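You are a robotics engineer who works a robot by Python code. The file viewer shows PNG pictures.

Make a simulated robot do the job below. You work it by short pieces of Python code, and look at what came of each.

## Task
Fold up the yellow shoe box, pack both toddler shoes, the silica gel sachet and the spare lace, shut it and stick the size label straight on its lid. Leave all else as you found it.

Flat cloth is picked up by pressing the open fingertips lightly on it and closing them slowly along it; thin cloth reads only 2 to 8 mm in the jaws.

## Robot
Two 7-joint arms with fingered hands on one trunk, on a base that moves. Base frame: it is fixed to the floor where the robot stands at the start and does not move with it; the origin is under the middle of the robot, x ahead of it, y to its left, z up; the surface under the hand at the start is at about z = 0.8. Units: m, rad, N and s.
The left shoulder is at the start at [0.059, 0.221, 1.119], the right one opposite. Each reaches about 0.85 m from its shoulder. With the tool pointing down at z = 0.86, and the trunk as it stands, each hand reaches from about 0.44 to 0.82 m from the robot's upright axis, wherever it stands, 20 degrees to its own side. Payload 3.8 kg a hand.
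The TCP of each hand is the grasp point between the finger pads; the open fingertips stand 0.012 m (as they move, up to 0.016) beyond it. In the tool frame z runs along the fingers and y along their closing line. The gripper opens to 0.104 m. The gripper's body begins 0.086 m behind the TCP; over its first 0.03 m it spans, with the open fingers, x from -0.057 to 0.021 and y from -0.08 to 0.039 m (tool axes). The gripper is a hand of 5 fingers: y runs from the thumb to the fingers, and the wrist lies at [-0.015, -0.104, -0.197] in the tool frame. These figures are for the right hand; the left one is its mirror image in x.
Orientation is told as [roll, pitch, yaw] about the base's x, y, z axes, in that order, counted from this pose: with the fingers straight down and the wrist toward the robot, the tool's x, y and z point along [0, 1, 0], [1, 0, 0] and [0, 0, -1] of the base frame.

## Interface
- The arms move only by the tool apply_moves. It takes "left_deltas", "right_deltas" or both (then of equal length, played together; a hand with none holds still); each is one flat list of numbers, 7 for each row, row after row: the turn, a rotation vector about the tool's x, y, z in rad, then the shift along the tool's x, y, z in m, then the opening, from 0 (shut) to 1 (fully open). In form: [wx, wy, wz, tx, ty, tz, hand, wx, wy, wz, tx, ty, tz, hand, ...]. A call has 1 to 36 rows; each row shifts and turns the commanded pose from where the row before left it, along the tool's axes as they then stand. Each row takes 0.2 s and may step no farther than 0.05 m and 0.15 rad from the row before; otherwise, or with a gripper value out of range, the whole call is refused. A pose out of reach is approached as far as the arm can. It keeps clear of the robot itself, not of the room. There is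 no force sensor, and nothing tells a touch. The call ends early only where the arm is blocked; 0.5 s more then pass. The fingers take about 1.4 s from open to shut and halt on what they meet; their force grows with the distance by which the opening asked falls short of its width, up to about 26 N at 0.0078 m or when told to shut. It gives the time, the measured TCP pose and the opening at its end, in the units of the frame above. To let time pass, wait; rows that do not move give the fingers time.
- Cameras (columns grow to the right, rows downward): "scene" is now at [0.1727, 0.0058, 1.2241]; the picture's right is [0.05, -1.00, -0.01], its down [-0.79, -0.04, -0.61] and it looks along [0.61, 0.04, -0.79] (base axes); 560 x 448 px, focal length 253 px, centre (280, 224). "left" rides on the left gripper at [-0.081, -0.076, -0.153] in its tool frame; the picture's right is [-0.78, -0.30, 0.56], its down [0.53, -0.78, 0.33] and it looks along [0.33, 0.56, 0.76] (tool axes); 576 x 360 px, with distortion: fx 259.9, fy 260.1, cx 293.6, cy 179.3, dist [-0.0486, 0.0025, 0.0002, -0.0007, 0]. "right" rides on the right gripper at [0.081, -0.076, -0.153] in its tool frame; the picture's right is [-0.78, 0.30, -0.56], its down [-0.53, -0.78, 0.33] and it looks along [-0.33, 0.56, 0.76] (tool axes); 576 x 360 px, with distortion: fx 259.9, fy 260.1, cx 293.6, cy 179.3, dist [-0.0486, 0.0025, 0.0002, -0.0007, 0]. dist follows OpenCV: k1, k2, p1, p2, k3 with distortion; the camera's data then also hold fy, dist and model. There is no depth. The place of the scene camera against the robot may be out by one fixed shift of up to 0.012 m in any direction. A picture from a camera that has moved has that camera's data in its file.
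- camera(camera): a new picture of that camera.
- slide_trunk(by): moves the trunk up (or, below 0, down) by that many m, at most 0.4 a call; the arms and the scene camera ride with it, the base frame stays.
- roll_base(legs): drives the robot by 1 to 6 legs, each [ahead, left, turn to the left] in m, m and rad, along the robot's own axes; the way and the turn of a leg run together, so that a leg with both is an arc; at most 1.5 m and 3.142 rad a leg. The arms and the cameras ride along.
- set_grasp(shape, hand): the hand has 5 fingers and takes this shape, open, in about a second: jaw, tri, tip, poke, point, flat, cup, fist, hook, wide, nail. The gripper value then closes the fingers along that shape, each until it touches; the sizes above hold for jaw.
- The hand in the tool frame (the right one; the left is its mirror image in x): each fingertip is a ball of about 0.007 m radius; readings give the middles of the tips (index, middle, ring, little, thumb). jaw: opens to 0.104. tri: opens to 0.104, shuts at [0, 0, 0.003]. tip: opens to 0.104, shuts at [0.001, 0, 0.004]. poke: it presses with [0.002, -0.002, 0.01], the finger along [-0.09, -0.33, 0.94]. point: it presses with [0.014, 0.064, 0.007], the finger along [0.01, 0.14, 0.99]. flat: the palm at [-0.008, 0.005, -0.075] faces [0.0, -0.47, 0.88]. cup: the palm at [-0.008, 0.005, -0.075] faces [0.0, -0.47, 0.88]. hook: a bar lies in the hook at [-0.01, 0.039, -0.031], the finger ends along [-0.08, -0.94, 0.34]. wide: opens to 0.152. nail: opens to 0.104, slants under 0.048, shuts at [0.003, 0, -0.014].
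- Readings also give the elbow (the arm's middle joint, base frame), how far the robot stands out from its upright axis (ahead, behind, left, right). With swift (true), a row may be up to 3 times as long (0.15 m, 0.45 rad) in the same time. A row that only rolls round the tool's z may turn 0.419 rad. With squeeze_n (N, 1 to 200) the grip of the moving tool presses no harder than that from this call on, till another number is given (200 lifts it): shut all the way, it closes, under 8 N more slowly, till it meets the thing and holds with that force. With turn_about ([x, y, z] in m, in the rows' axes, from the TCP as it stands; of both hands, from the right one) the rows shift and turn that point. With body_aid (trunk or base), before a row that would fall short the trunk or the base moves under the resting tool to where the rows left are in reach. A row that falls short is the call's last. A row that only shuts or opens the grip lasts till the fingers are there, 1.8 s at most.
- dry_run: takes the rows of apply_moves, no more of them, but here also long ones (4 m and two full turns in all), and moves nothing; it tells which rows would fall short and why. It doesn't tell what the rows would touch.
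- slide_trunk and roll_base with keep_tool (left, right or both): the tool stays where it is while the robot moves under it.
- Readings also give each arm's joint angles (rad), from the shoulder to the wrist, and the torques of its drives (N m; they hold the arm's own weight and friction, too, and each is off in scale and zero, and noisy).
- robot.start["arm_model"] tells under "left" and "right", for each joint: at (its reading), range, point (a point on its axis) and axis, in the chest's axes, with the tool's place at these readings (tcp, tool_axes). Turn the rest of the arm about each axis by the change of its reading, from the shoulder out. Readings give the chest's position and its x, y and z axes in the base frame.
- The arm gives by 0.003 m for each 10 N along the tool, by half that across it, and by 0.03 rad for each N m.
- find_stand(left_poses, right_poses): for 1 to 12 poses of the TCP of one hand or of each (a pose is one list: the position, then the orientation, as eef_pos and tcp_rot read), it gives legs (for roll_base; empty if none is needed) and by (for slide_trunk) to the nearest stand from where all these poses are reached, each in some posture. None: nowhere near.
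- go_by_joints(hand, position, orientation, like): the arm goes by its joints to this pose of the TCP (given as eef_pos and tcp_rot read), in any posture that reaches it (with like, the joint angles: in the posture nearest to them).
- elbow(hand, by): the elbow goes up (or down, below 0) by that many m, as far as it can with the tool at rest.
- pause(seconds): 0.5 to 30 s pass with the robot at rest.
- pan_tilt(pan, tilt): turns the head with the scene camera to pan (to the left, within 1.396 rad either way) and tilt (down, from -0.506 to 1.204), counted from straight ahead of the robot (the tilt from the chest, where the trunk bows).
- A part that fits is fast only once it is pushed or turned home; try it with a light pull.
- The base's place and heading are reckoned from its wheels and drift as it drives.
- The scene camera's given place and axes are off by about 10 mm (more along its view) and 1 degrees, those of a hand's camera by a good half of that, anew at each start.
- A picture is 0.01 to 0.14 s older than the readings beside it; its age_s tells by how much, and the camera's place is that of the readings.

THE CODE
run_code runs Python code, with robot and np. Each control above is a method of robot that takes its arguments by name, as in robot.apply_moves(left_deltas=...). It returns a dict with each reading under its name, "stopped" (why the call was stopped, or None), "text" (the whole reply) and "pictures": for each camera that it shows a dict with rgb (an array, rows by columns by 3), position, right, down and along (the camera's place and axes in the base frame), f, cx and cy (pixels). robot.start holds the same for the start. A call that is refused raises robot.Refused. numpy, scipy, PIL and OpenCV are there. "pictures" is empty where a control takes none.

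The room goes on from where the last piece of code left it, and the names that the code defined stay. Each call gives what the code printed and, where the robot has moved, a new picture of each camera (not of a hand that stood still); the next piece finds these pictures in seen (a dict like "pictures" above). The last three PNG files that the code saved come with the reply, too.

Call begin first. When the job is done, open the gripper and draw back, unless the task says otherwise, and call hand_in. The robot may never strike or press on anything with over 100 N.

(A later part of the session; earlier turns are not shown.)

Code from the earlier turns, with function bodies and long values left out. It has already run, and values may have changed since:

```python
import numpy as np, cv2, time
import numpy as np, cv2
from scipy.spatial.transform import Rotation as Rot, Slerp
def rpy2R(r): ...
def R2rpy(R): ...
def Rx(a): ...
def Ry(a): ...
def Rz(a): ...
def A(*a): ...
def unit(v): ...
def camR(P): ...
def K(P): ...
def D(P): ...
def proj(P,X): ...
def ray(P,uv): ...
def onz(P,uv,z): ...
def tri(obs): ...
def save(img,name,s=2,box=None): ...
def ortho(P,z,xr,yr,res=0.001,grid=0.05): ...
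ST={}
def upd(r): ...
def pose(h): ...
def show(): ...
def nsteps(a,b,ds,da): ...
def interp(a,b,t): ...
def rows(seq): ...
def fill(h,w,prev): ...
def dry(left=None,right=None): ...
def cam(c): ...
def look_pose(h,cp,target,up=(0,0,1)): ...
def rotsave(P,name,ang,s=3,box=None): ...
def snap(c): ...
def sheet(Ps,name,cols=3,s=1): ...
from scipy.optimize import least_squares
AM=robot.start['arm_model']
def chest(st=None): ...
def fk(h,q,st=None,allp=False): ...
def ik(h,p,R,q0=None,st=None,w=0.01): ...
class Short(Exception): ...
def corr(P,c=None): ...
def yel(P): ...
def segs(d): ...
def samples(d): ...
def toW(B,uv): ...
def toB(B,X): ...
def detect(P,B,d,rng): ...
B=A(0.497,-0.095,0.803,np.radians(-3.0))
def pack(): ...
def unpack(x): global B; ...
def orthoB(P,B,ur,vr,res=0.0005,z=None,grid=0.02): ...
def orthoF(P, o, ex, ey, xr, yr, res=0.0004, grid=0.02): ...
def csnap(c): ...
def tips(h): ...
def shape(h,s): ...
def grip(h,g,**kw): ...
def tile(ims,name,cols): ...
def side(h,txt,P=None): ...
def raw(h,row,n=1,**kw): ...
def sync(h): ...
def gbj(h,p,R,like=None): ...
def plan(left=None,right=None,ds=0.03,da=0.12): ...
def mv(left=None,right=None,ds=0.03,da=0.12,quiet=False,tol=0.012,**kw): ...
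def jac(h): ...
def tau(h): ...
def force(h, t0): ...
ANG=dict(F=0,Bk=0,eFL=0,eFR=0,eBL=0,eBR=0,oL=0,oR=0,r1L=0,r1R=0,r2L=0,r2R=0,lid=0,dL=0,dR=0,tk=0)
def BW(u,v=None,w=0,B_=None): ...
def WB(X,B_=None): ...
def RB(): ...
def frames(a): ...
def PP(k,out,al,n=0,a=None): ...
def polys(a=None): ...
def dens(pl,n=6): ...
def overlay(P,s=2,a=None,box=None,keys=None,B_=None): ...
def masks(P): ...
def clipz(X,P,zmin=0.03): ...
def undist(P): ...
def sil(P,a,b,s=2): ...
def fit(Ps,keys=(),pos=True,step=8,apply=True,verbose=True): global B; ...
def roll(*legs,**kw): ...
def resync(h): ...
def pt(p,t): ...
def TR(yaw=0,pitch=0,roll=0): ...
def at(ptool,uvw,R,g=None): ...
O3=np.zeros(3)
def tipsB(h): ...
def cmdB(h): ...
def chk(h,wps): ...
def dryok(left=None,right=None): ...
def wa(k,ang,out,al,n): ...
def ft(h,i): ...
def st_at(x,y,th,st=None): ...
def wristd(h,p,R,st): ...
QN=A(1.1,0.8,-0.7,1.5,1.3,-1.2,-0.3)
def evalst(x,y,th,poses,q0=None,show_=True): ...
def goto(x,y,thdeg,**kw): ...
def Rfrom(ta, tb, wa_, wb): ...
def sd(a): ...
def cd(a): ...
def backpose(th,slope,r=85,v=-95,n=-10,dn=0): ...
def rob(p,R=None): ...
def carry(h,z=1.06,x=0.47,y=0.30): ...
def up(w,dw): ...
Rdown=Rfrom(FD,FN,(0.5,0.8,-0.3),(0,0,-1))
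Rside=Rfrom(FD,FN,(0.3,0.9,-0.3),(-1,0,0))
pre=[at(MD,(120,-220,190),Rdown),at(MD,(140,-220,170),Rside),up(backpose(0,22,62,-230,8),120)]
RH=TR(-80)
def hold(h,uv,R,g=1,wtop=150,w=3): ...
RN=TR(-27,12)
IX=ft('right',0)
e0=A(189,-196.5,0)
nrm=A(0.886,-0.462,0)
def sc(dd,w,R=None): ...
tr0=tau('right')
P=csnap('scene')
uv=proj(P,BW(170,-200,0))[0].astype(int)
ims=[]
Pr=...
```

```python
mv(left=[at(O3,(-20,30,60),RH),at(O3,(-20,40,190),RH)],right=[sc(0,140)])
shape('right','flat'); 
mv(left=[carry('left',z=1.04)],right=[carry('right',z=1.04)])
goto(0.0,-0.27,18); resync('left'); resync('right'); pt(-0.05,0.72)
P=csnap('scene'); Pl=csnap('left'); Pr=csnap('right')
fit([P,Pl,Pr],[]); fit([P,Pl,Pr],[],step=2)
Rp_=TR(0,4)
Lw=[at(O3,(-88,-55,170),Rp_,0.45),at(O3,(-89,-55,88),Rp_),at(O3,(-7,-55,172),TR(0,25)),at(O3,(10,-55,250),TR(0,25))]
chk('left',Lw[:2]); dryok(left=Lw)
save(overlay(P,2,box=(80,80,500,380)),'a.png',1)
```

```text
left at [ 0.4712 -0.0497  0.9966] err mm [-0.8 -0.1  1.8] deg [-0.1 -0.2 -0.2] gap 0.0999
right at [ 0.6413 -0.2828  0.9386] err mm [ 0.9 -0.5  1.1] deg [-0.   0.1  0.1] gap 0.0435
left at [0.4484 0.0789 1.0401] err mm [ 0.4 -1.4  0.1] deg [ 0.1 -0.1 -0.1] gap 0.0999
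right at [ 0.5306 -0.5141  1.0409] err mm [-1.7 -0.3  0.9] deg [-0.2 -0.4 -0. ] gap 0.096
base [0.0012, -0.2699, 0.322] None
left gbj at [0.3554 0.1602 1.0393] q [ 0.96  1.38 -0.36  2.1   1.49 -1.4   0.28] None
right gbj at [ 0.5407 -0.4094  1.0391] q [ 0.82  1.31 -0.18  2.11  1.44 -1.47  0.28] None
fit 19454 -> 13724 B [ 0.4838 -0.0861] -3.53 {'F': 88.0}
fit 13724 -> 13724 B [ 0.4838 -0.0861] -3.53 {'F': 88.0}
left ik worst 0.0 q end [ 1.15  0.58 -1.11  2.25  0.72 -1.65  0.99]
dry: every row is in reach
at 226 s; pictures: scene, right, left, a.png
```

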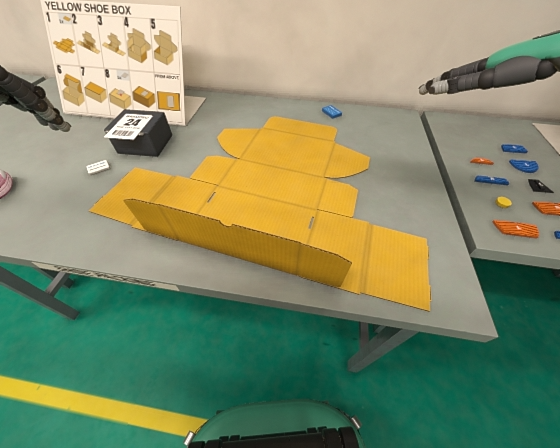

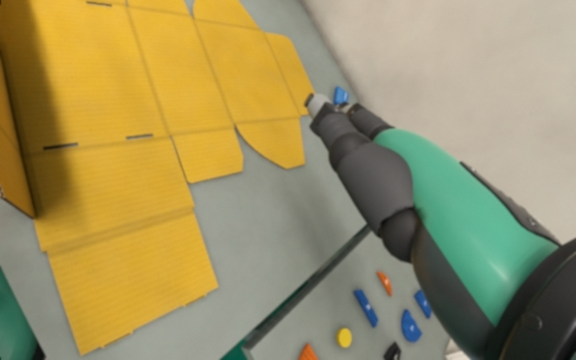

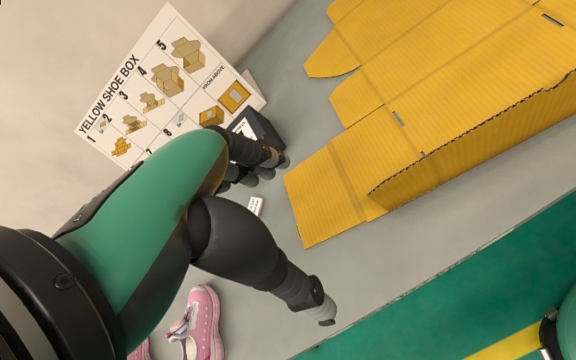

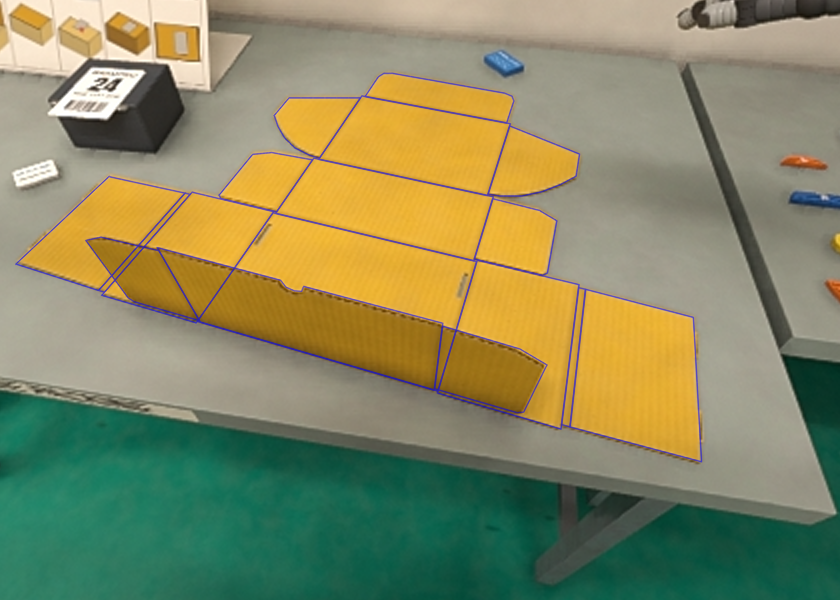

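```python
MD=ft('right',1)
pre=[at(MD,(120,-230,190),Rdown),at(MD,(140,-240,170),Rside),up(backpose(0,22,75,-250,8),100)]
if dryok(right=pre+[backpose(0,20,75,-245,15)]):
    mv(right=pre+[backpose(0,20,75,-245,15)])
mv(left=Lw[:2],ds=0.025)
grip('left',0,squeeze_n=15); print(ST['left_finger_gap'],tipsB('left'))
def liftpose(al,extra=0,pitch=None):
    u=86-175*cd(al)+88*sd(al); w=175*sd(al)+88*cd(al)+extra
    return at(O3,(u,-55,w),TR(0,4+0.7*al if pitch is None else pitch))
mv(left=[liftpose(a) for a in(5,12,20,27)],ds=0.012)
```

```text
dry: every row is in reach
right at [ 0.6374 -0.3738  0.9194] err mm [-0.6  2.8 -2.4] deg [-0.2  0.1 -0.3] gap 0.096
left at [ 0.3938 -0.1365  0.8927] err mm [ 2.2 -0.9 -0.1] deg [ 0.   0.  -0.1] gap 0.0468
0.0 [[-84.4 -58.7  84.3]
 [-83.5 -42.8  86. ]
 [-84.2 -26.3  87.1]
 [-83.7 -10.6 100.1]
 [-97.9 -54.3  86.9]]
left at [ 0.4504 -0.1389  0.9608] err mm [-0.1  0.3 -1.8] deg [-0.1  0.  -0. ] gap 0.0
at 243 s; pictures: scene, right, left
```

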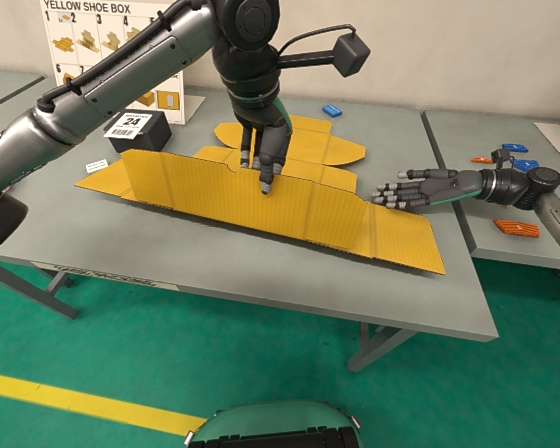

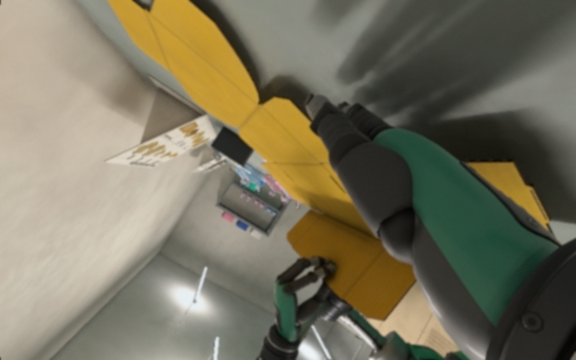

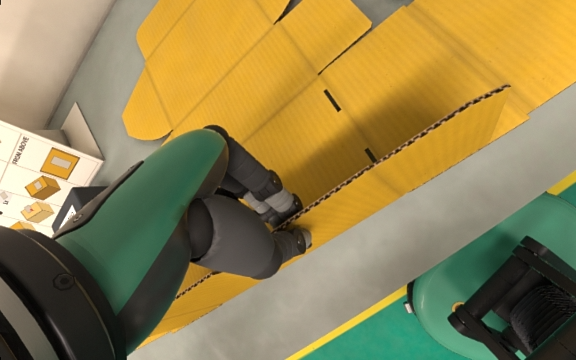

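```python
mv(left=[liftpose(27,40)],ds=0.012)
P=csnap('scene'); Pr=csnap('right')
def crop(P,box,s,step=10):
    im=cv2.resize(P['rgb'][box[1]:box[3],box[0]:box[2]],None,fx=s,fy=s,interpolation=cv2.INTER_CUBIC)
    for x in range((box[0]//step+1)*step,box[2],step):
        c=int((x-box[0]+0.5)*s); cv2.line(im,(c,0),(c,6),(255,0,0),1)
        if x%(2*step)==0: cv2.putText(im,str(x),(c-12,18),0,0.4,(255,0,0),1)
    for y in range((box[1]//step+1)*step,box[3],step):
        r=int((y-box[1]+0.5)*s); cv2.line(im,(0,r),(6,r),(255,0,0),1)
        if y%(2*step)==0: cv2.putText(im,str(y),(8,r+4),0,0.4,(255,0,0),1)
    return im
tile([crop(P,(300,110,440,230),5),crop(Pr,(220,50,360,170),5)],'a.png',2)
```

```text
left at [ 0.4509 -0.1396  1.0025] err mm [ 0.4 -0.4 -0.1] deg [-0.1 -0.1 -0. ] gap 0.0
at 245 s; pictures: scene, left, a.png
```

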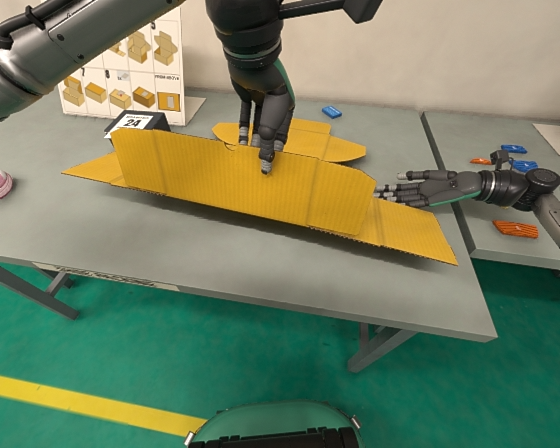

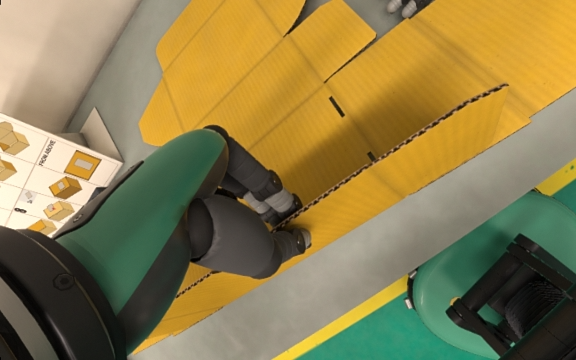

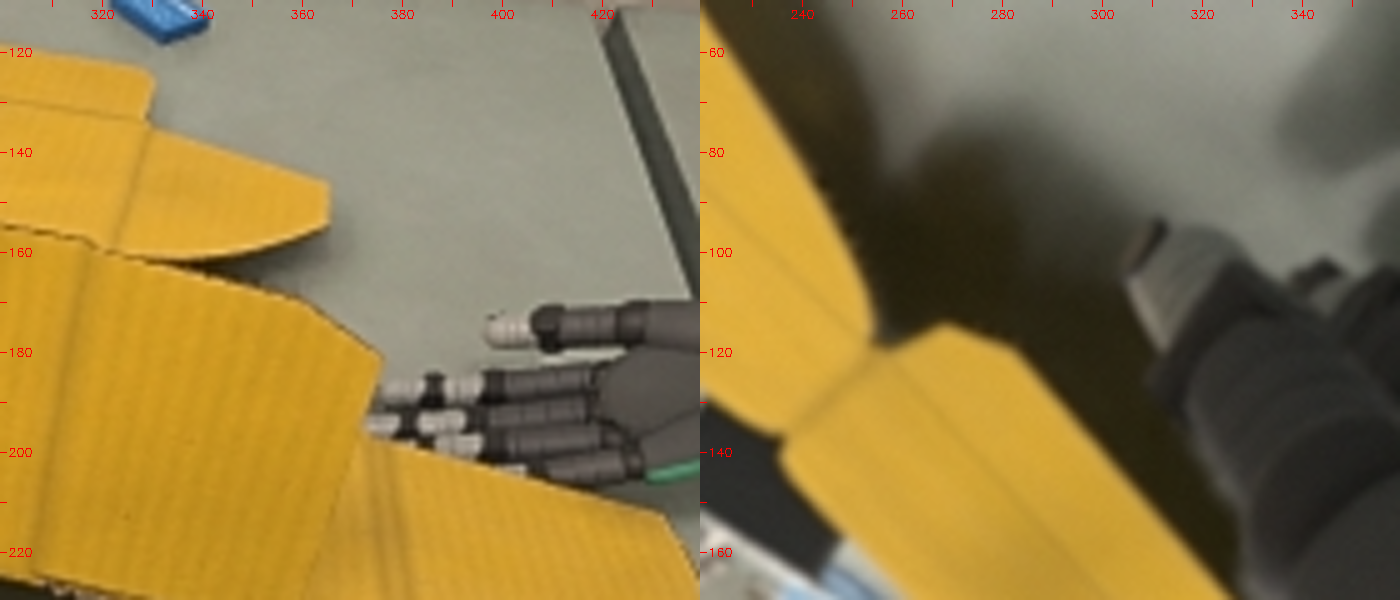

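```python
def onplaneB(P,uv,ax,val):
    o=WB(P['position']); dd=ray(P,uv)[0]@RB(); return o+dd*(val-o[ax])/dd[ax]
Pl=csnap('left')
print(onplaneB(Pr,(282,119),1,-208),onplaneB(Pr,(269,114),1,-185),onplaneB(Pr,(254,119),1,-122),onplaneB(Pr,(235,140),1,122))
print(onplaneB(Pl,(376,35),1,-208),onplaneB(Pl,(326,80),1,-126))
print(tipsB('right'))
```

```text
[ 212.32996212 -208.           39.32487477] [ 222.38618678 -185.           36.65328512] [ 226.71233577 -122.           35.70628143] [214.37652335 122.          41.19683608]
[ 141.93210369 -208.           15.67386785] [  86.78415994 -126.          113.79906584]
[[ 181.2 -252.1   19.5]
 [ 159.2 -244.1   12.2]
 [ 137.6 -251.8   17.8]
 [ 115.1 -273.4   31.7]
 [ 210.6 -292.4   43.3]]
at 245 s; pictures: none, as the robot has not moved
```

```python
mv(left=[at(O3,(-45,-55,235),TR(0,25))],ds=0.012)
Pr=csnap('right'); im1=crop(Pr,(200,60,380,220),3)
Rw=[backpose(0,17,85,-215,11),backpose(0,13,88,-170,10)]
if dryok(right=Rw+[backpose(0,12,88,-90,10)]): mv(right=Rw,ds=0.012)
print(tipsB('right'))
```

```text
left at [ 0.4381 -0.1371  1.0408] err mm [2.6 1.2 1. ] deg [-0.1 -0.1 -0.2] gap 0.0
dry: every row is in reach
right at [ 0.6549 -0.316   0.912 ] err mm [ 0.  -1.3  0.3] deg [-0.3 -0.   0.1] gap 0.096
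[[ 195.8 -181.8   15.6]
 [ 173.8 -173.1    9.3]
 [ 152.2 -181.5   13.9]
 [ 129.8 -204.8   25.1]
 [ 225.3 -224.7   34.4]]
at 248 s; pictures: scene, right, left
```

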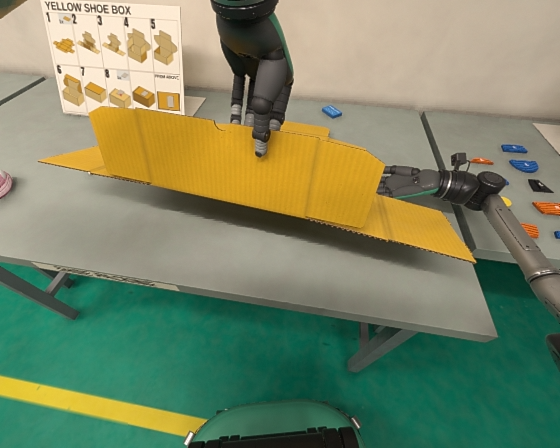

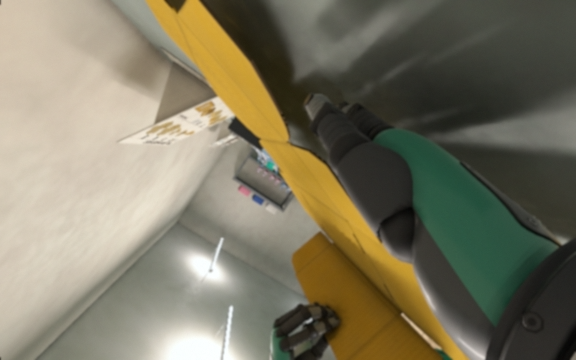

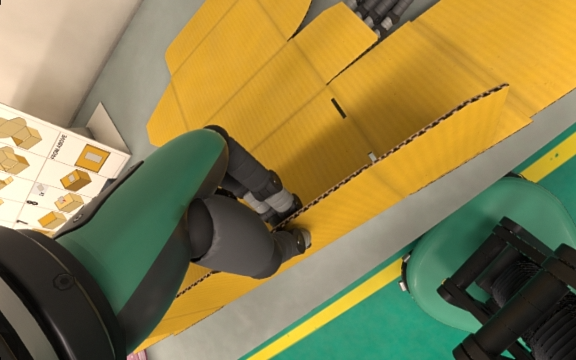

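```python
mv(right=[backpose(0,12,85,-90,10)],ds=0.012); print(tipsB('right'))
mv(left=[liftpose(27,30),liftpose(20,0),liftpose(12),liftpose(5),liftpose(0,1)],ds=0.012)
grip('left',0.5)
mv(left=[at(O3,(-89,-55,175),TR(0,4)),at(O3,(-50,20,200),TR(-60))])
P=csnap('scene'); ANG['Bk']=14; fit([P],[]); save(overlay(P,2,box=(60,60,520,380)),'a.png',1)
```

```text
right at [ 0.6581 -0.2373  0.9111] err mm [ 1.4 -0.9  0.2] deg [-0.1 -0.1  0.1] gap 0.096
[[ 194.4 -101.2   15.5]
 [ 172.4  -92.4    9.3]
 [ 150.8 -100.9   13.7]
 [ 128.3 -124.4   24.3]
 [ 223.  -143.    32.6]]
left at [ 0.3924 -0.1351  0.8948] err mm [0.8 0.5 1. ] deg [ 0.1 -0.2 -0.2] gap 0.0
left at [ 0.4353 -0.062   1.0048] err mm [0.1 1.1 0. ] deg [-0.1  0.  -0.1] gap 0.0519
fit 15409 -> 10934 B [ 0.4908 -0.0971] 3.22 {'F': 88.0, 'Bk': 14.0}
at 258 s; pictures: scene, right, left, a.png
```

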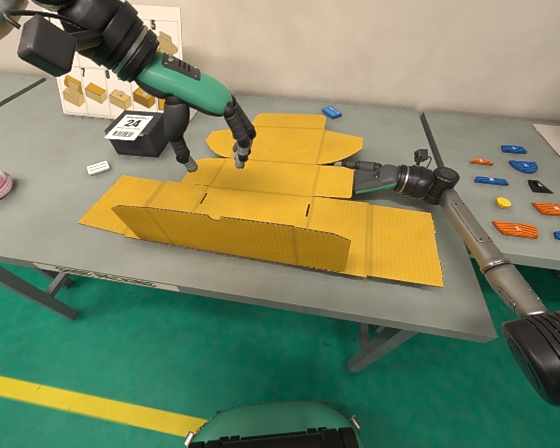

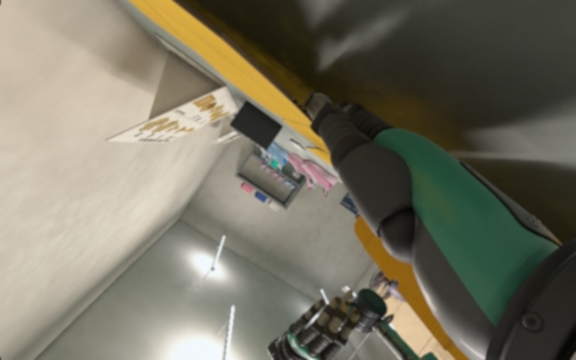

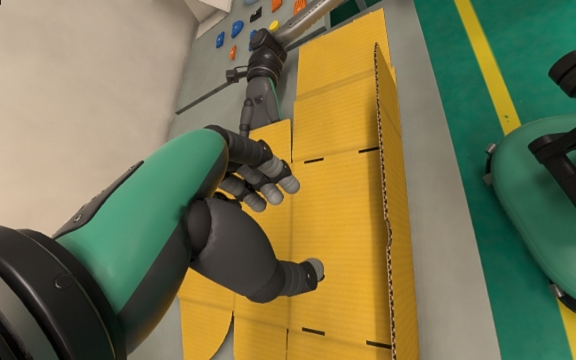

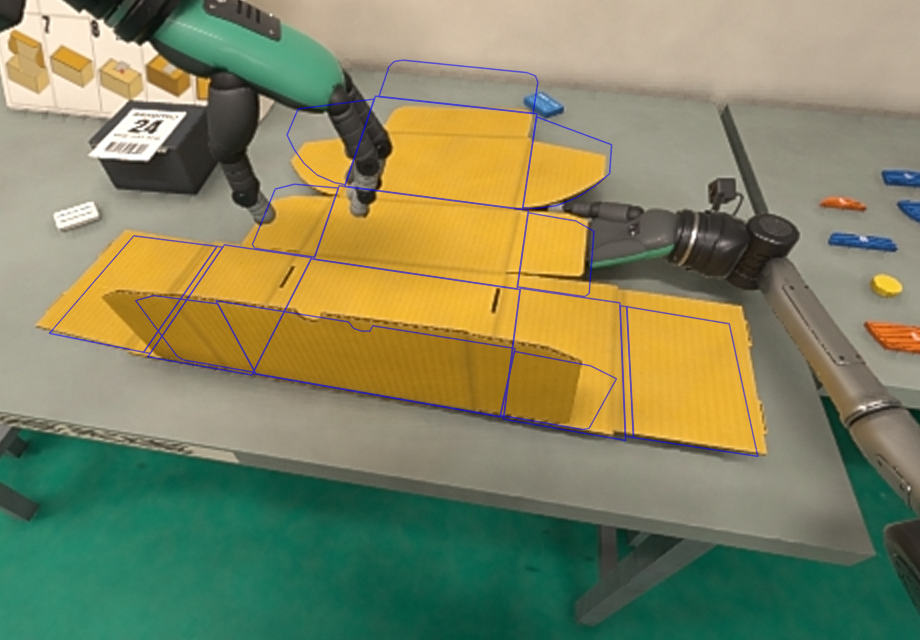

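```python
B=A(0.4838,-0.0861,B[2],np.radians(-3.5))
RH=TR(-80)
mv(left=[at(O3,(-15,25,190),RH,1),at(O3,(-15,25,50),RH)]); t0=tau('left')
mv(left=[at(O3,(-15,25,12),RH),at(O3,(-15,25,3),RH)],ds=0.008); print(tipsB('left'),np.round(force('left',t0),1))
P=csnap('scene'); Pl=csnap('left'); ANG['Bk']=22; fit([P],['Bk','lid']);fit([P],['Bk','lid'],step=2); save(overlay(P,2,box=(60,30,520,380)),'a.png',1)
```

```text
left at [ 0.4695 -0.0633  0.8544] err mm [-0.9 -3.1 -0.4] deg [-0.1  0.  -0.2] gap 0.1017
left at [ 0.4729 -0.0602  0.8165] err mm [2.5 0.  8.7] deg [-1.4 -1.  -0.1] gap 0.1008
[[ -8.4 -33.2   9.9]
 [  8.5 -32.7  10.7]
 [ 23.9 -29.2  14.1]
 [ 39.4 -22.9  32.9]
 [-23.6  83.6   8.5]] [  0.6  -1.  -15.4]
fit 15295 -> 9623 B [ 0.4818 -0.0761] 1.0 {'F': 88.0, 'Bk': 16.0, 'lid': -1.5}
fit 9623 -> 9616 B [ 0.4818 -0.0771] 1.0 {'F': 88.0, 'Bk': 16.0, 'lid': -1.5}
at 262 s; pictures: scene, left, a.png
```

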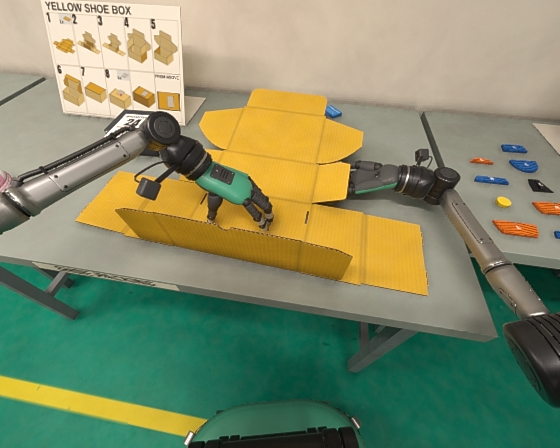

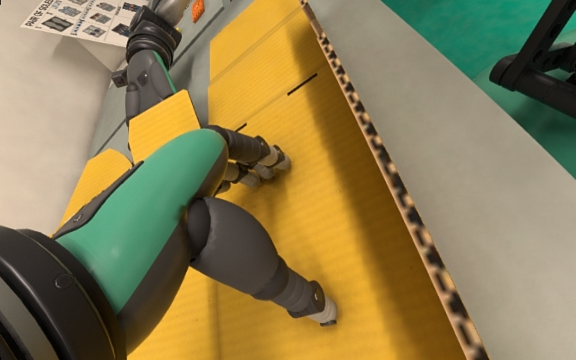

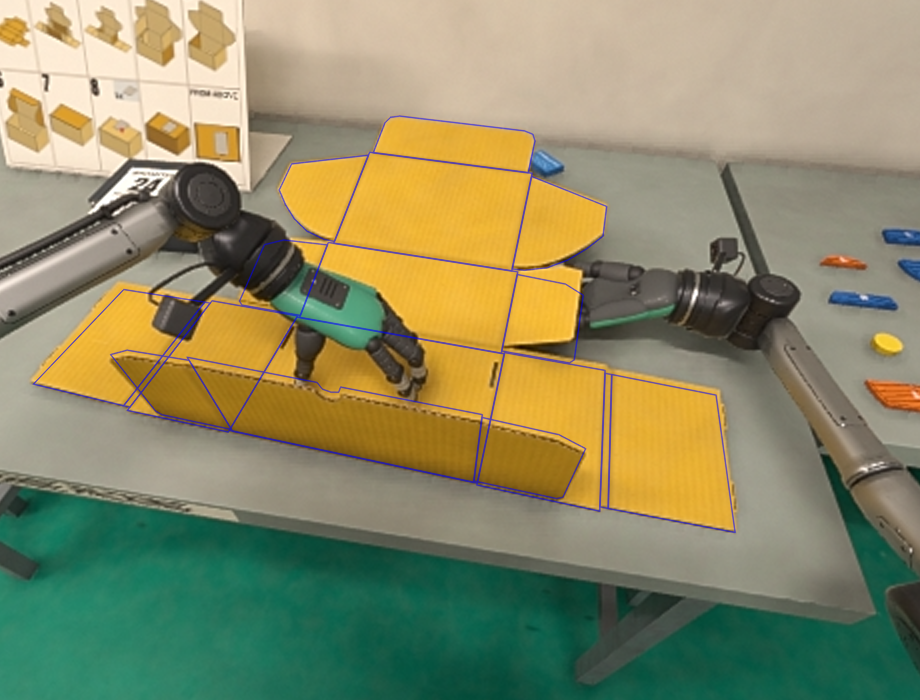

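```python
print(tipsB('right'))
Rw=[backpose(15,6,85,-95),backpose(30,-3,85,-95),backpose(45,-8,85,-95,dn=-0.1),backpose(60,-12,85,-95,dn=-0.2),backpose(75,-14,85,-95,n=-14,dn=-0.3),backpose(88,-15,85,-95,n=-16,dn=-0.35)]
if dryok(right=Rw):
    mv(right=Rw[:3],ds=0.01,da=0.06); print(tipsB('left')[:,2],np.round(force('left',t0),1))
    mv(right=Rw[3:],ds=0.01,da=0.06); print(tipsB('left')[:,2],np.round(force('left',t0),1))
    print(tipsB('right'))
    P=csnap('scene'); ANG['Bk']=90; ANG['lid']=0; fit([P],['Bk','lid']); save(overlay(P,2,box=(60,0,520,380)),'a.png',1)
```

```text
[[ 187.  -125.4   13.7]
 [ 165.9 -114.9    7.3]
 [ 144.5 -122.7   10.6]
 [ 118.9 -144.5   14.7]
 [ 212.1 -170.    31.3]]
dry: every row is in reach
right at [ 0.6001 -0.2484  0.9212] err mm [ 0.9 -0.7 -1.8] deg [-0.8  0.1 -0.3] gap 0.096
[ 6.   6.1 10.1 28.7  6.1] [  2.5  -2.  -12. ]
right at [ 0.5259 -0.2499  0.9298] err mm [-0.7 -0.8 -1.2] deg [-0.2  0.  -0.1] gap 0.096
[ 5.2  4.8  9.1 27.8  4.7] [  0.6   1.  -10.3]
[[ 108.3 -100.4  108.6]
 [ 105.5  -96.9   82.9]
 [ 104.6 -112.8   65.8]
 [ 105.8 -144.    53.8]
 [ 109.3 -132.4  150. ]]
fit 12171 -> 7944 B [ 0.4763 -0.0761] 5.75 {'F': 88.0, 'Bk': 89.5, 'lid': -4.5}
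at 271 s; pictures: scene, right, left, a.png
```

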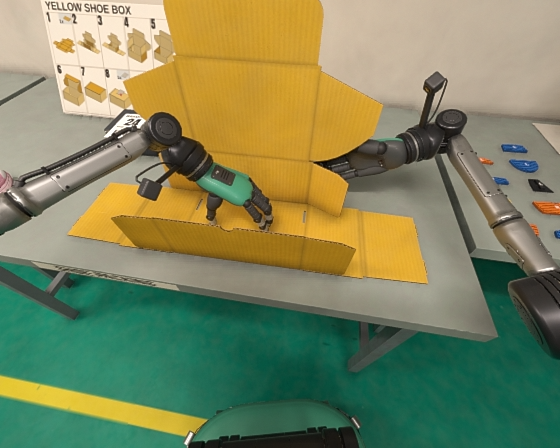

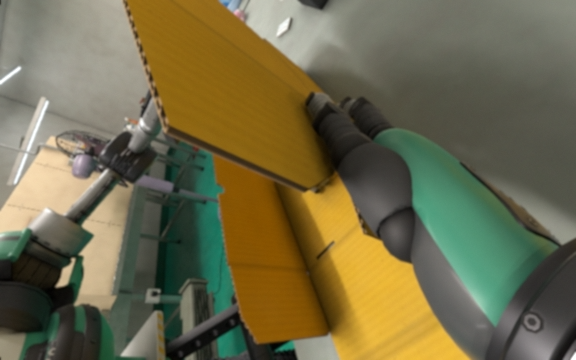

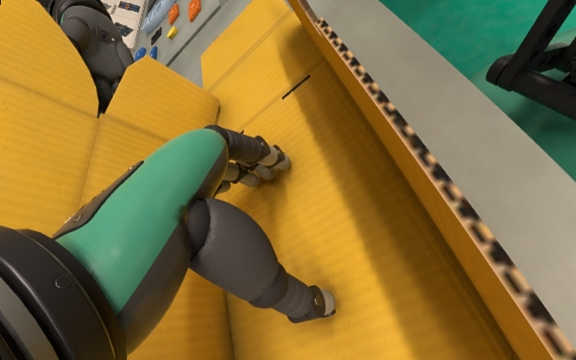

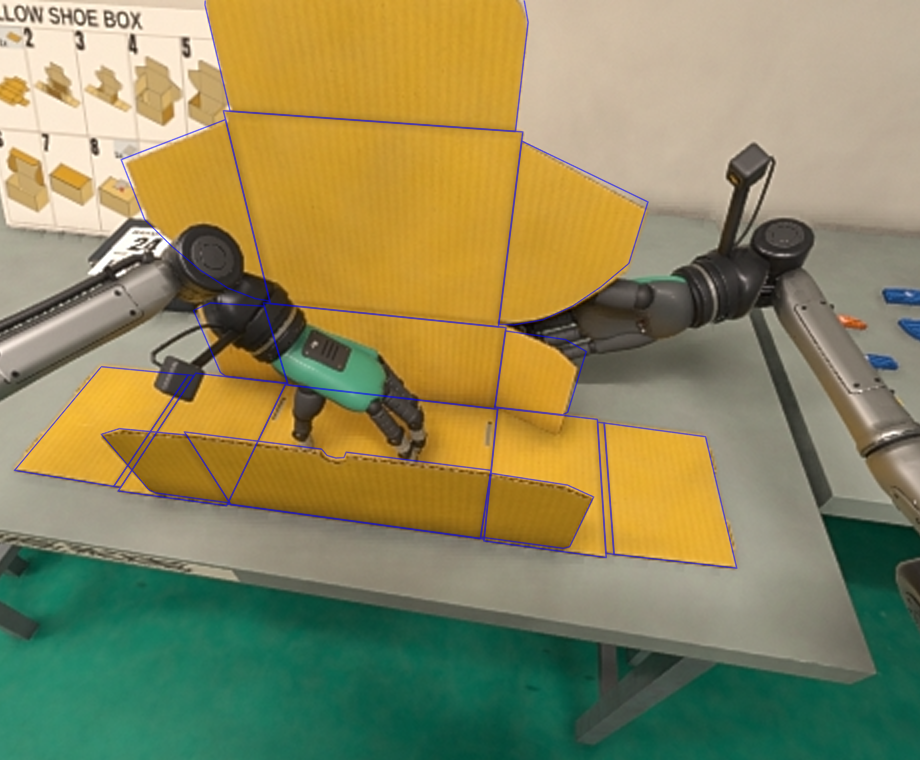

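```python
print(tipsB('right')); tr0=tau('right')
Rw=[backpose(80,-18,85,-95,n=-22,dn=-0.35)]
mv(right=Rw,ds=0.01,da=0.06); 
P=csnap('scene'); im1=overlay(P,3,box=(260,110,420,250))
Rw=[backpose(65,-18,85,-100,n=-22,dn=-0.3),backpose(48,-15,85,-110,n=-24,dn=-0.3)]
if dryok(right=Rw): mv(right=Rw,ds=0.01,da=0.06)
print(np.round(force('right',tr0),1),tipsB('right'))
P=csnap('scene'); ANG['Bk']=55; ANG['eBR']=15; fit([P],['Bk','lid','eBR','dR']); tile([im1,overlay(P,3,box=(260,110,420,250))],'a.png',2)
```

```text
[[ 104.9 -110.5  108.6]
 [ 102.5 -106.9   82.9]
 [ 100.2 -122.6   65.8]
 [  98.9 -153.8   53.8]
 [ 103.4 -142.6  150. ]]
right at [ 0.5634 -0.2439  0.934 ] err mm [-0.4 -0.3 -1.6] deg [-0.1  0.1 -0.3] gap 0.0001
dry: right hand would fall short: row 1, 2 (row 1: joint 6 at its end (1 is at the shoulder); short by 0.032 m and 0.262 rad; the last pose is in reach with the trunk moved by -0.2 m; with body_aid the robot looks for a place from which the rows are in reach)
[-0.9  3.3  3.2] [[ 128.8  -98.8  101. ]
 [ 123.6  -96.5   77.9]
 [ 120.6 -112.4   61.1]
 [ 121.3 -143.5   48.8]
 [ 139.5 -131.6  142. ]]
fit 13654 -> 7689 B [ 0.4758 -0.0756] 5.75 {'F': 88.0, 'Bk': 75.0, 'eBR': -5.5, 'lid': -2.0, 'dR': 1.0}
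at 275 s; pictures: scene, right, left, a.png
```

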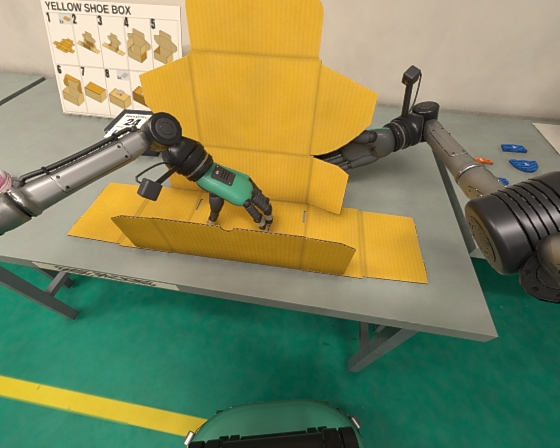

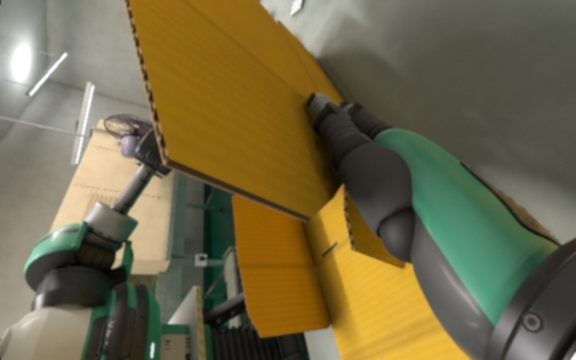

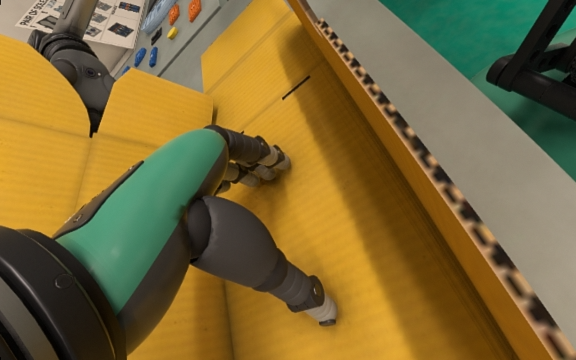

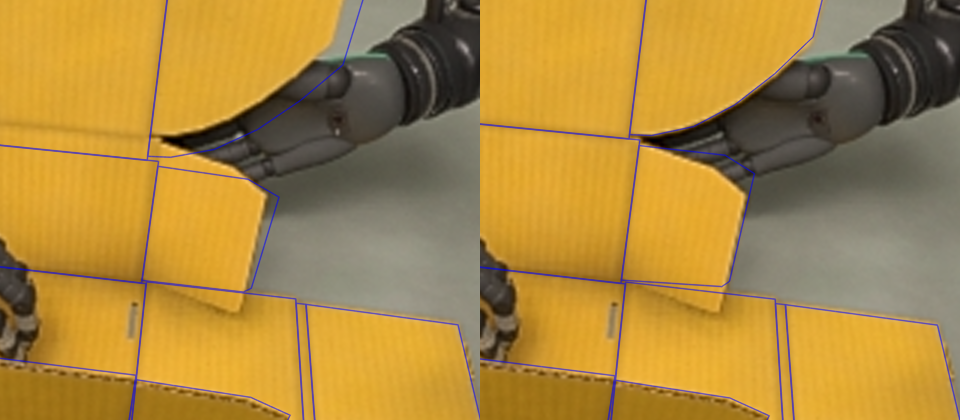

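```python
ANG.update(eBR=17,dR=0)
Rw=[backpose(68,-10,85,-105,n=-20,dn=-0.25),backpose(55,-3,85,-115,n=-22,dn=-0.2),backpose(42,3,85,-130,n=-20,dn=-0.15),backpose(42,5,85,-245,n=-20,dn=-0.15)]
if dryok(right=Rw):
    mv(right=Rw,ds=0.015,da=0.08)
    mv(left=[at(O3,(-15,25,40),RH),at(O3,(-30,60,190),RH),at(O3,(-120,200,220),TR(-30))],right=[up(Rw[-1],100)])
    P=csnap('scene'); ANG['Bk']=55; fit([P],['Bk','lid']); save(overlay(P,2,box=(60,0,520,380)),'a.png',1)
    print(onz(P,(352,368),0.0),onz(P,(285,402),0.2)); show()
```

```text
dry: every row is in reach
right at [ 0.6215 -0.3651  0.9275] err mm [-1.5  0.6  1.1] deg [-0.1  0.2 -0.2] gap 0.0001
left at [0.3388 0.1125 1.0244] err mm [ 2.4  1.1 -0.4] deg [0.3 0.  0.3] gap 0.0944
right at [ 0.6251 -0.3638  1.026 ] err mm [ 2.1  1.9 -0.4] deg [-0.1  0.2 -0.1] gap 0.0001
fit 10300 -> 7754 B [ 0.4758 -0.0746] 5.75 {'F': 88.0, 'Bk': 47.0, 'eBR': 17.0, 'lid': -1.5}
[ 0.43479875 -0.49386665  0.        ] [ 0.23384213 -0.23814365  0.2       ]
left [0.3388 0.1125 1.0244] [  0.2   0.1 -23.9] gap 0.0944 jaw q [ 1.46  1.5  -0.96  2.15  1.78 -1.21 -0.07] elb [-0.05  0.25  1.13]
right [ 0.6251 -0.3638  1.026 ] [124.1  37.3  65.3] gap 0.0001 flat q [ 1.01  0.65 -0.22  0.81  2.18 -1.84  0.95] elb [ 0.37 -0.56  0.98]
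t 285.8 stopped None base [0.0012, -0.2699, 0.322] trunk [-0.2, 0.256]
at 286 s; pictures: scene, right, left, a.png
```

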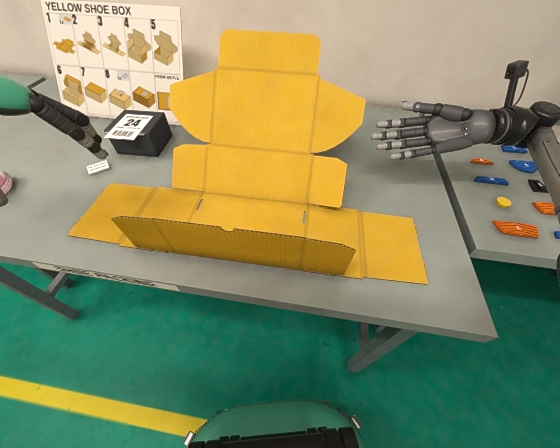

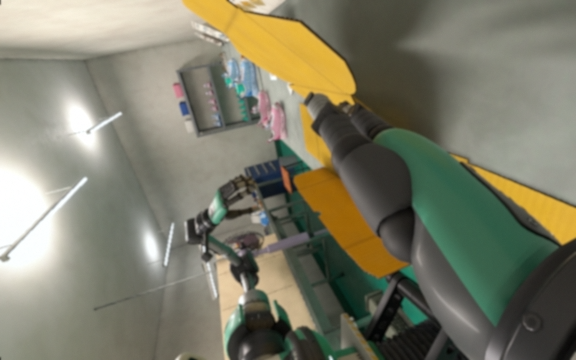

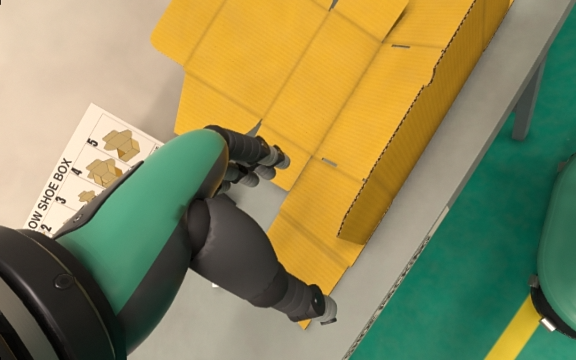

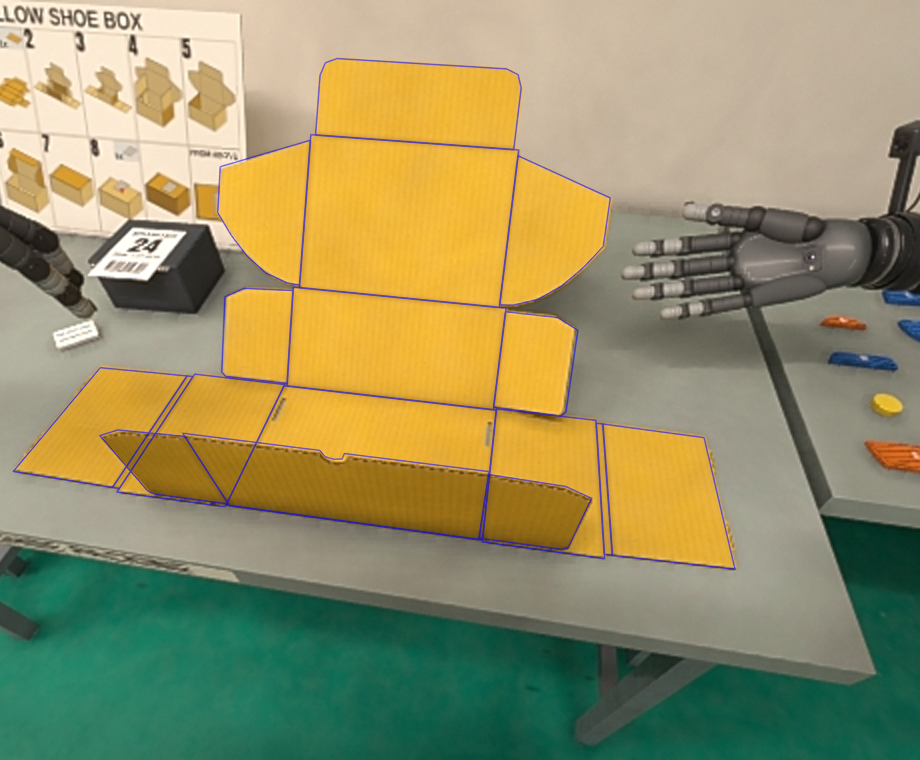

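```python
lib9=r'''
def ikc(h,p,R,q0,st):
    rg=np.array(AM[h]['range']); mid=rg.mean(1); half=(rg[:,1]-rg[:,0])/2
    def f(q):
        pp,RR,pts=fk(h,q,st,True)
        m=np.minimum(q-rg[:,0],rg[:,1]-q)
        return np.r_[(pp-p),0.3*Rot.from_matrix(RR@R.T).as_rotvec(),0.001*(q-q0),0.01*np.maximum(0,0.4-m),0.1*max(0,0.93-pts[3][2])]
    s=least_squares(f,np.clip(q0,rg[:,0]+0.011,rg[:,1]-0.011),bounds=(rg[:,0]+0.01,rg[:,1]-0.01),xtol=1e-4,ftol=1e-4,max_nfev=40)
    q=s.x; m=np.minimum(q-rg[:,0],rg[:,1]-q); m[3]=min(rg[3,1]-q[3],(q[3]-0.3)*0.7)
    return q,float(np.linalg.norm(s.fun[:6])),float(m.min())
def margin(x,y,thd,poses,q0=None):
    st=st_at(x,y,np.radians(thd)); out={}
    for h,ps in poses.items():
        q=np.array((q0 or {}).get(h,QN)); mm=9
        for w in ps:
            dd=wristd(h,w[0],w[1],st)
            if dd>0.625 or dd<0.24: mm=min(mm,-1-abs(dd-0.43)); break
            q,e,m=ikc(h,w[0],w[1],q,st); mm=min(mm,m-20*max(0,e-0.002))
        out[h]=round(mm,2)
    return out
def search(poses,xs,ys,ths,q0=None,n=6):
    res=[]
    for x in xs:
        for y in ys:
            for th in ths:
                st=st_at(x,y,np.radians(th))
                ds_=[wristd(h,w[0],w[1],st) for h,ps in poses.items() for w in ps]
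                if max(ds_)>0.61 or min(ds_)<0.27: continue
                m=margin(x,y,th,poses,q0); res.append((min(m.values()),round(float(x),3),round(float(y),3),th,m))
    res.sort(key=lambda r:-r[0])
    for r in res[:n]: print(r)
    return res
'''
open('/workdir/lib9.py','w').write(lib9); exec(lib9)
shape('left','flat'); upd(robot.pause(seconds=0.6)); print(ST['left_fingertips'])
def BP(th): return backpose(th,np.interp(th,[40,60,90,135],[0,-8,-14,-14]),88,-65,n=-17,dn=np.interp(th,[40,90,135],[-0.15,-0.3,-0.3]))
RS=TR(-38,-15); LG=ft('left',2)
def stop_pose(u=-98,w=12): return at(LG,(u,-45,w),RS)
t=time.time()
res=search({'right':[BP(a) for a in(40,65,90,135)],'left':[stop_pose()]},[-0.08,-0.02,0.04,0.1],[-0.40,-0.32,-0.24],[15,30,45],{'right':A(1.0,0.65,-0.6,1.2,2.2,-1.5,0.9)})
print(time.time()-t)
```

```text
[[-0.0114, 0.0953, -0.0244], [0.0109, 0.1065, -0.02], [0.0335, 0.0982, -0.025], [0.0536, 0.0722, -0.0318], [-0.04, 0.0569, -0.0469]]
(0.4, -0.02, -0.4, 45, {'right': 0.4, 'left': 0.58})
(0.4, -0.02, -0.32, 45, {'right': 0.4, 'left': 0.46})
(0.36, 0.04, -0.4, 45, {'right': 0.36, 'left': 0.4})
(0.3, -0.02, -0.24, 45, {'right': 0.3, 'left': 0.4})
(0.27, 0.04, -0.32, 45, {'right': 0.29, 'left': 0.27})
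(0.23, 0.04, -0.4, 30, {'right': 0.45, 'left': 0.23})
4.568909168243408
at 289 s; pictures: scene, left
```

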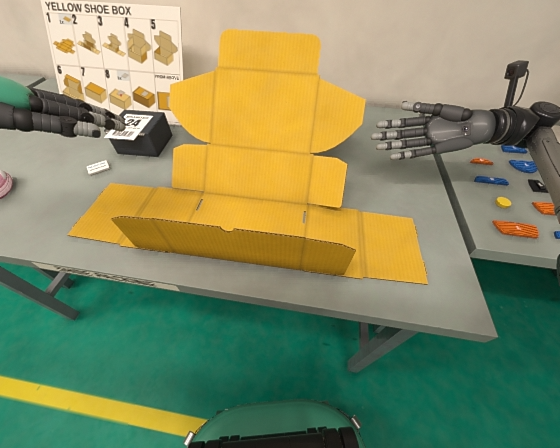

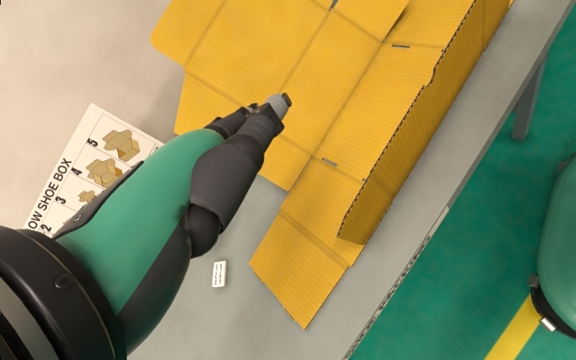

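```python
goto(-0.01,-0.37,42,keep_tool='right'); resync('left'); resync('right'); pt(-0.25,0.62)
P=csnap('scene'); fit([P],['Bk']); fit([P],['Bk','lid'],step=2)
RS=TR(-38,-15)
Lw=[at(LG,(-150,-20,150),RS),at(LG,(-125,-45,25),RS),stop_pose()]
ent=backpose(40,0,88,-240,n=-24,dn=-0.15)
Rw=[up(ent,60),ent,backpose(40,0,88,-65,n=-24,dn=-0.15)]
dryok(left=Lw); dryok(right=Rw+[BP(a) for a in(50,65,80,95,110,125,135)])
save(overlay(P,2,box=(60,0,520,380)),'a.png',1); show()
```

```text
base [-0.0059, -0.3713, 0.743] None
left gbj at [0.1403 0.1146 1.0242] q [ 1.46  1.5  -0.95  2.15  1.78 -1.22 -0.07] None
right gbj at [ 0.6264 -0.3567  1.0253] q [ 0.3   0.93  0.32  1.25  2.38 -1.59  1.01] None
fit 8458 -> 7327 B [ 0.4738 -0.0686] 6.25 {'F': 88.0, 'Bk': 47.0, 'eBR': 17.0, 'lid': -1.5}
fit 7327 -> 7327 B [ 0.4738 -0.0686] 6.25 {'F': 88.0, 'Bk': 47.0, 'eBR': 17.0, 'lid': -1.5}
dry: every row is in reach
dry: every row is in reach
left [0.1402 0.1146 1.0242] [0.2 0.  0.3] gap 0.0 flat q [ 1.46  1.5  -0.95  2.15  1.78 -1.22 -0.07] elb [-0.27  0.08  1.12]
right [ 0.6263 -0.3568  1.0254] [123.9  37.5  66.1] gap 0.0001 flat q [ 0.3   0.93  0.32  1.25  2.38 -1.59  1.01] elb [ 0.39 -0.64  0.96]
t 295.8 stopped None base [-0.0059, -0.3713, 0.743] trunk [-0.2, 0.256]
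at 296 s; pictures: scene, right, left, a.png
```

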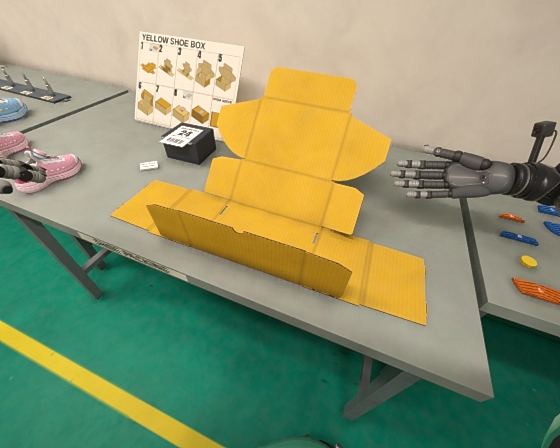

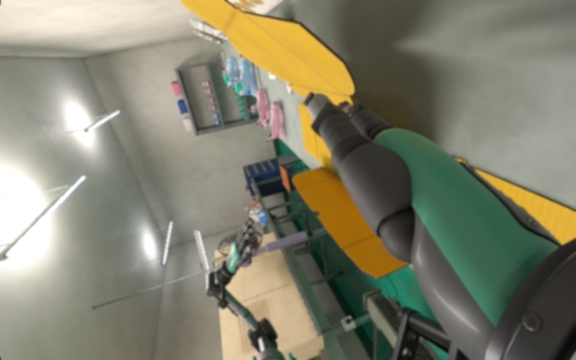

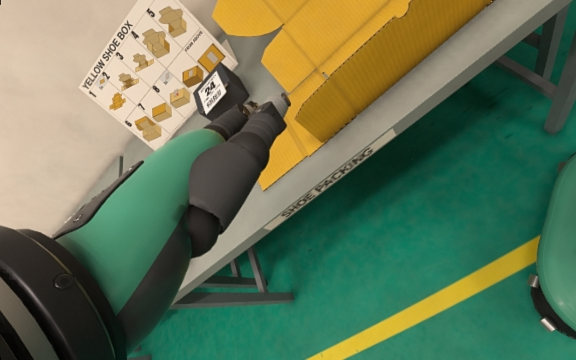

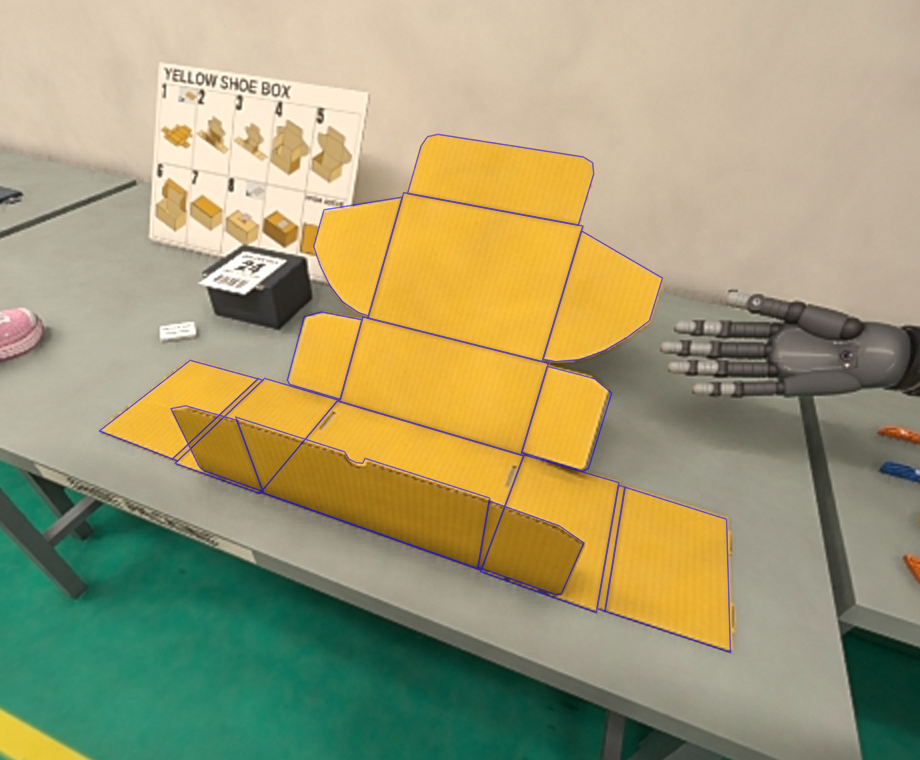

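```python
mv(left=Lw,ds=0.025); print(tipsB('left'))
ent=backpose(38,0,100,-240,n=-26,dn=-0.15)
mv(right=[up(ent,60),ent,backpose(38,0,100,-65,n=-26,dn=-0.15)],ds=0.02)
tl0=tau('left')
mv(right=[BP(a) for a in(50,65,80)],ds=0.01,da=0.06)
P=csnap('scene'); ANG['Bk']=82; fit([P],['Bk','lid'],apply=False); im1=overlay(P,1.5,box=(60,0,520,380)); print(np.round(force('left',tl0),1))
save(im1,'a.png',1)
```

```text
left at [ 0.2897 -0.1062  0.7678] err mm [ 1.2 -0.2  0.6] deg [-0.1  0.  -0. ] gap 0.0
[[-126.5  -80.1   12.6]
 [-103.4  -68.9    9.9]
 [ -96.8  -45.3   12.6]
 [-104.7  -11.5   13.7]
 [-178.   -75.2   23.1]]
right at [ 0.6357 -0.1841  0.9256] err mm [ 2.9 -1.3  0.9] deg [-0.1 -0.2  0.2] gap 0.0001
right at [ 0.5455 -0.2042  0.9318] err mm [ 0.1  0.1 -0.7] deg [0.1 0.3 0.1] gap 0.0001
fit 7773 -> 6847 B [ 0.4728 -0.0696] 5.75 {'F': 88.0, 'Bk': 77.5, 'eBR': 17.0, 'lid': -1.5}
[ 2.1 -0.1 -0.7]
at 307 s; pictures: scene, right, left, a.png
```

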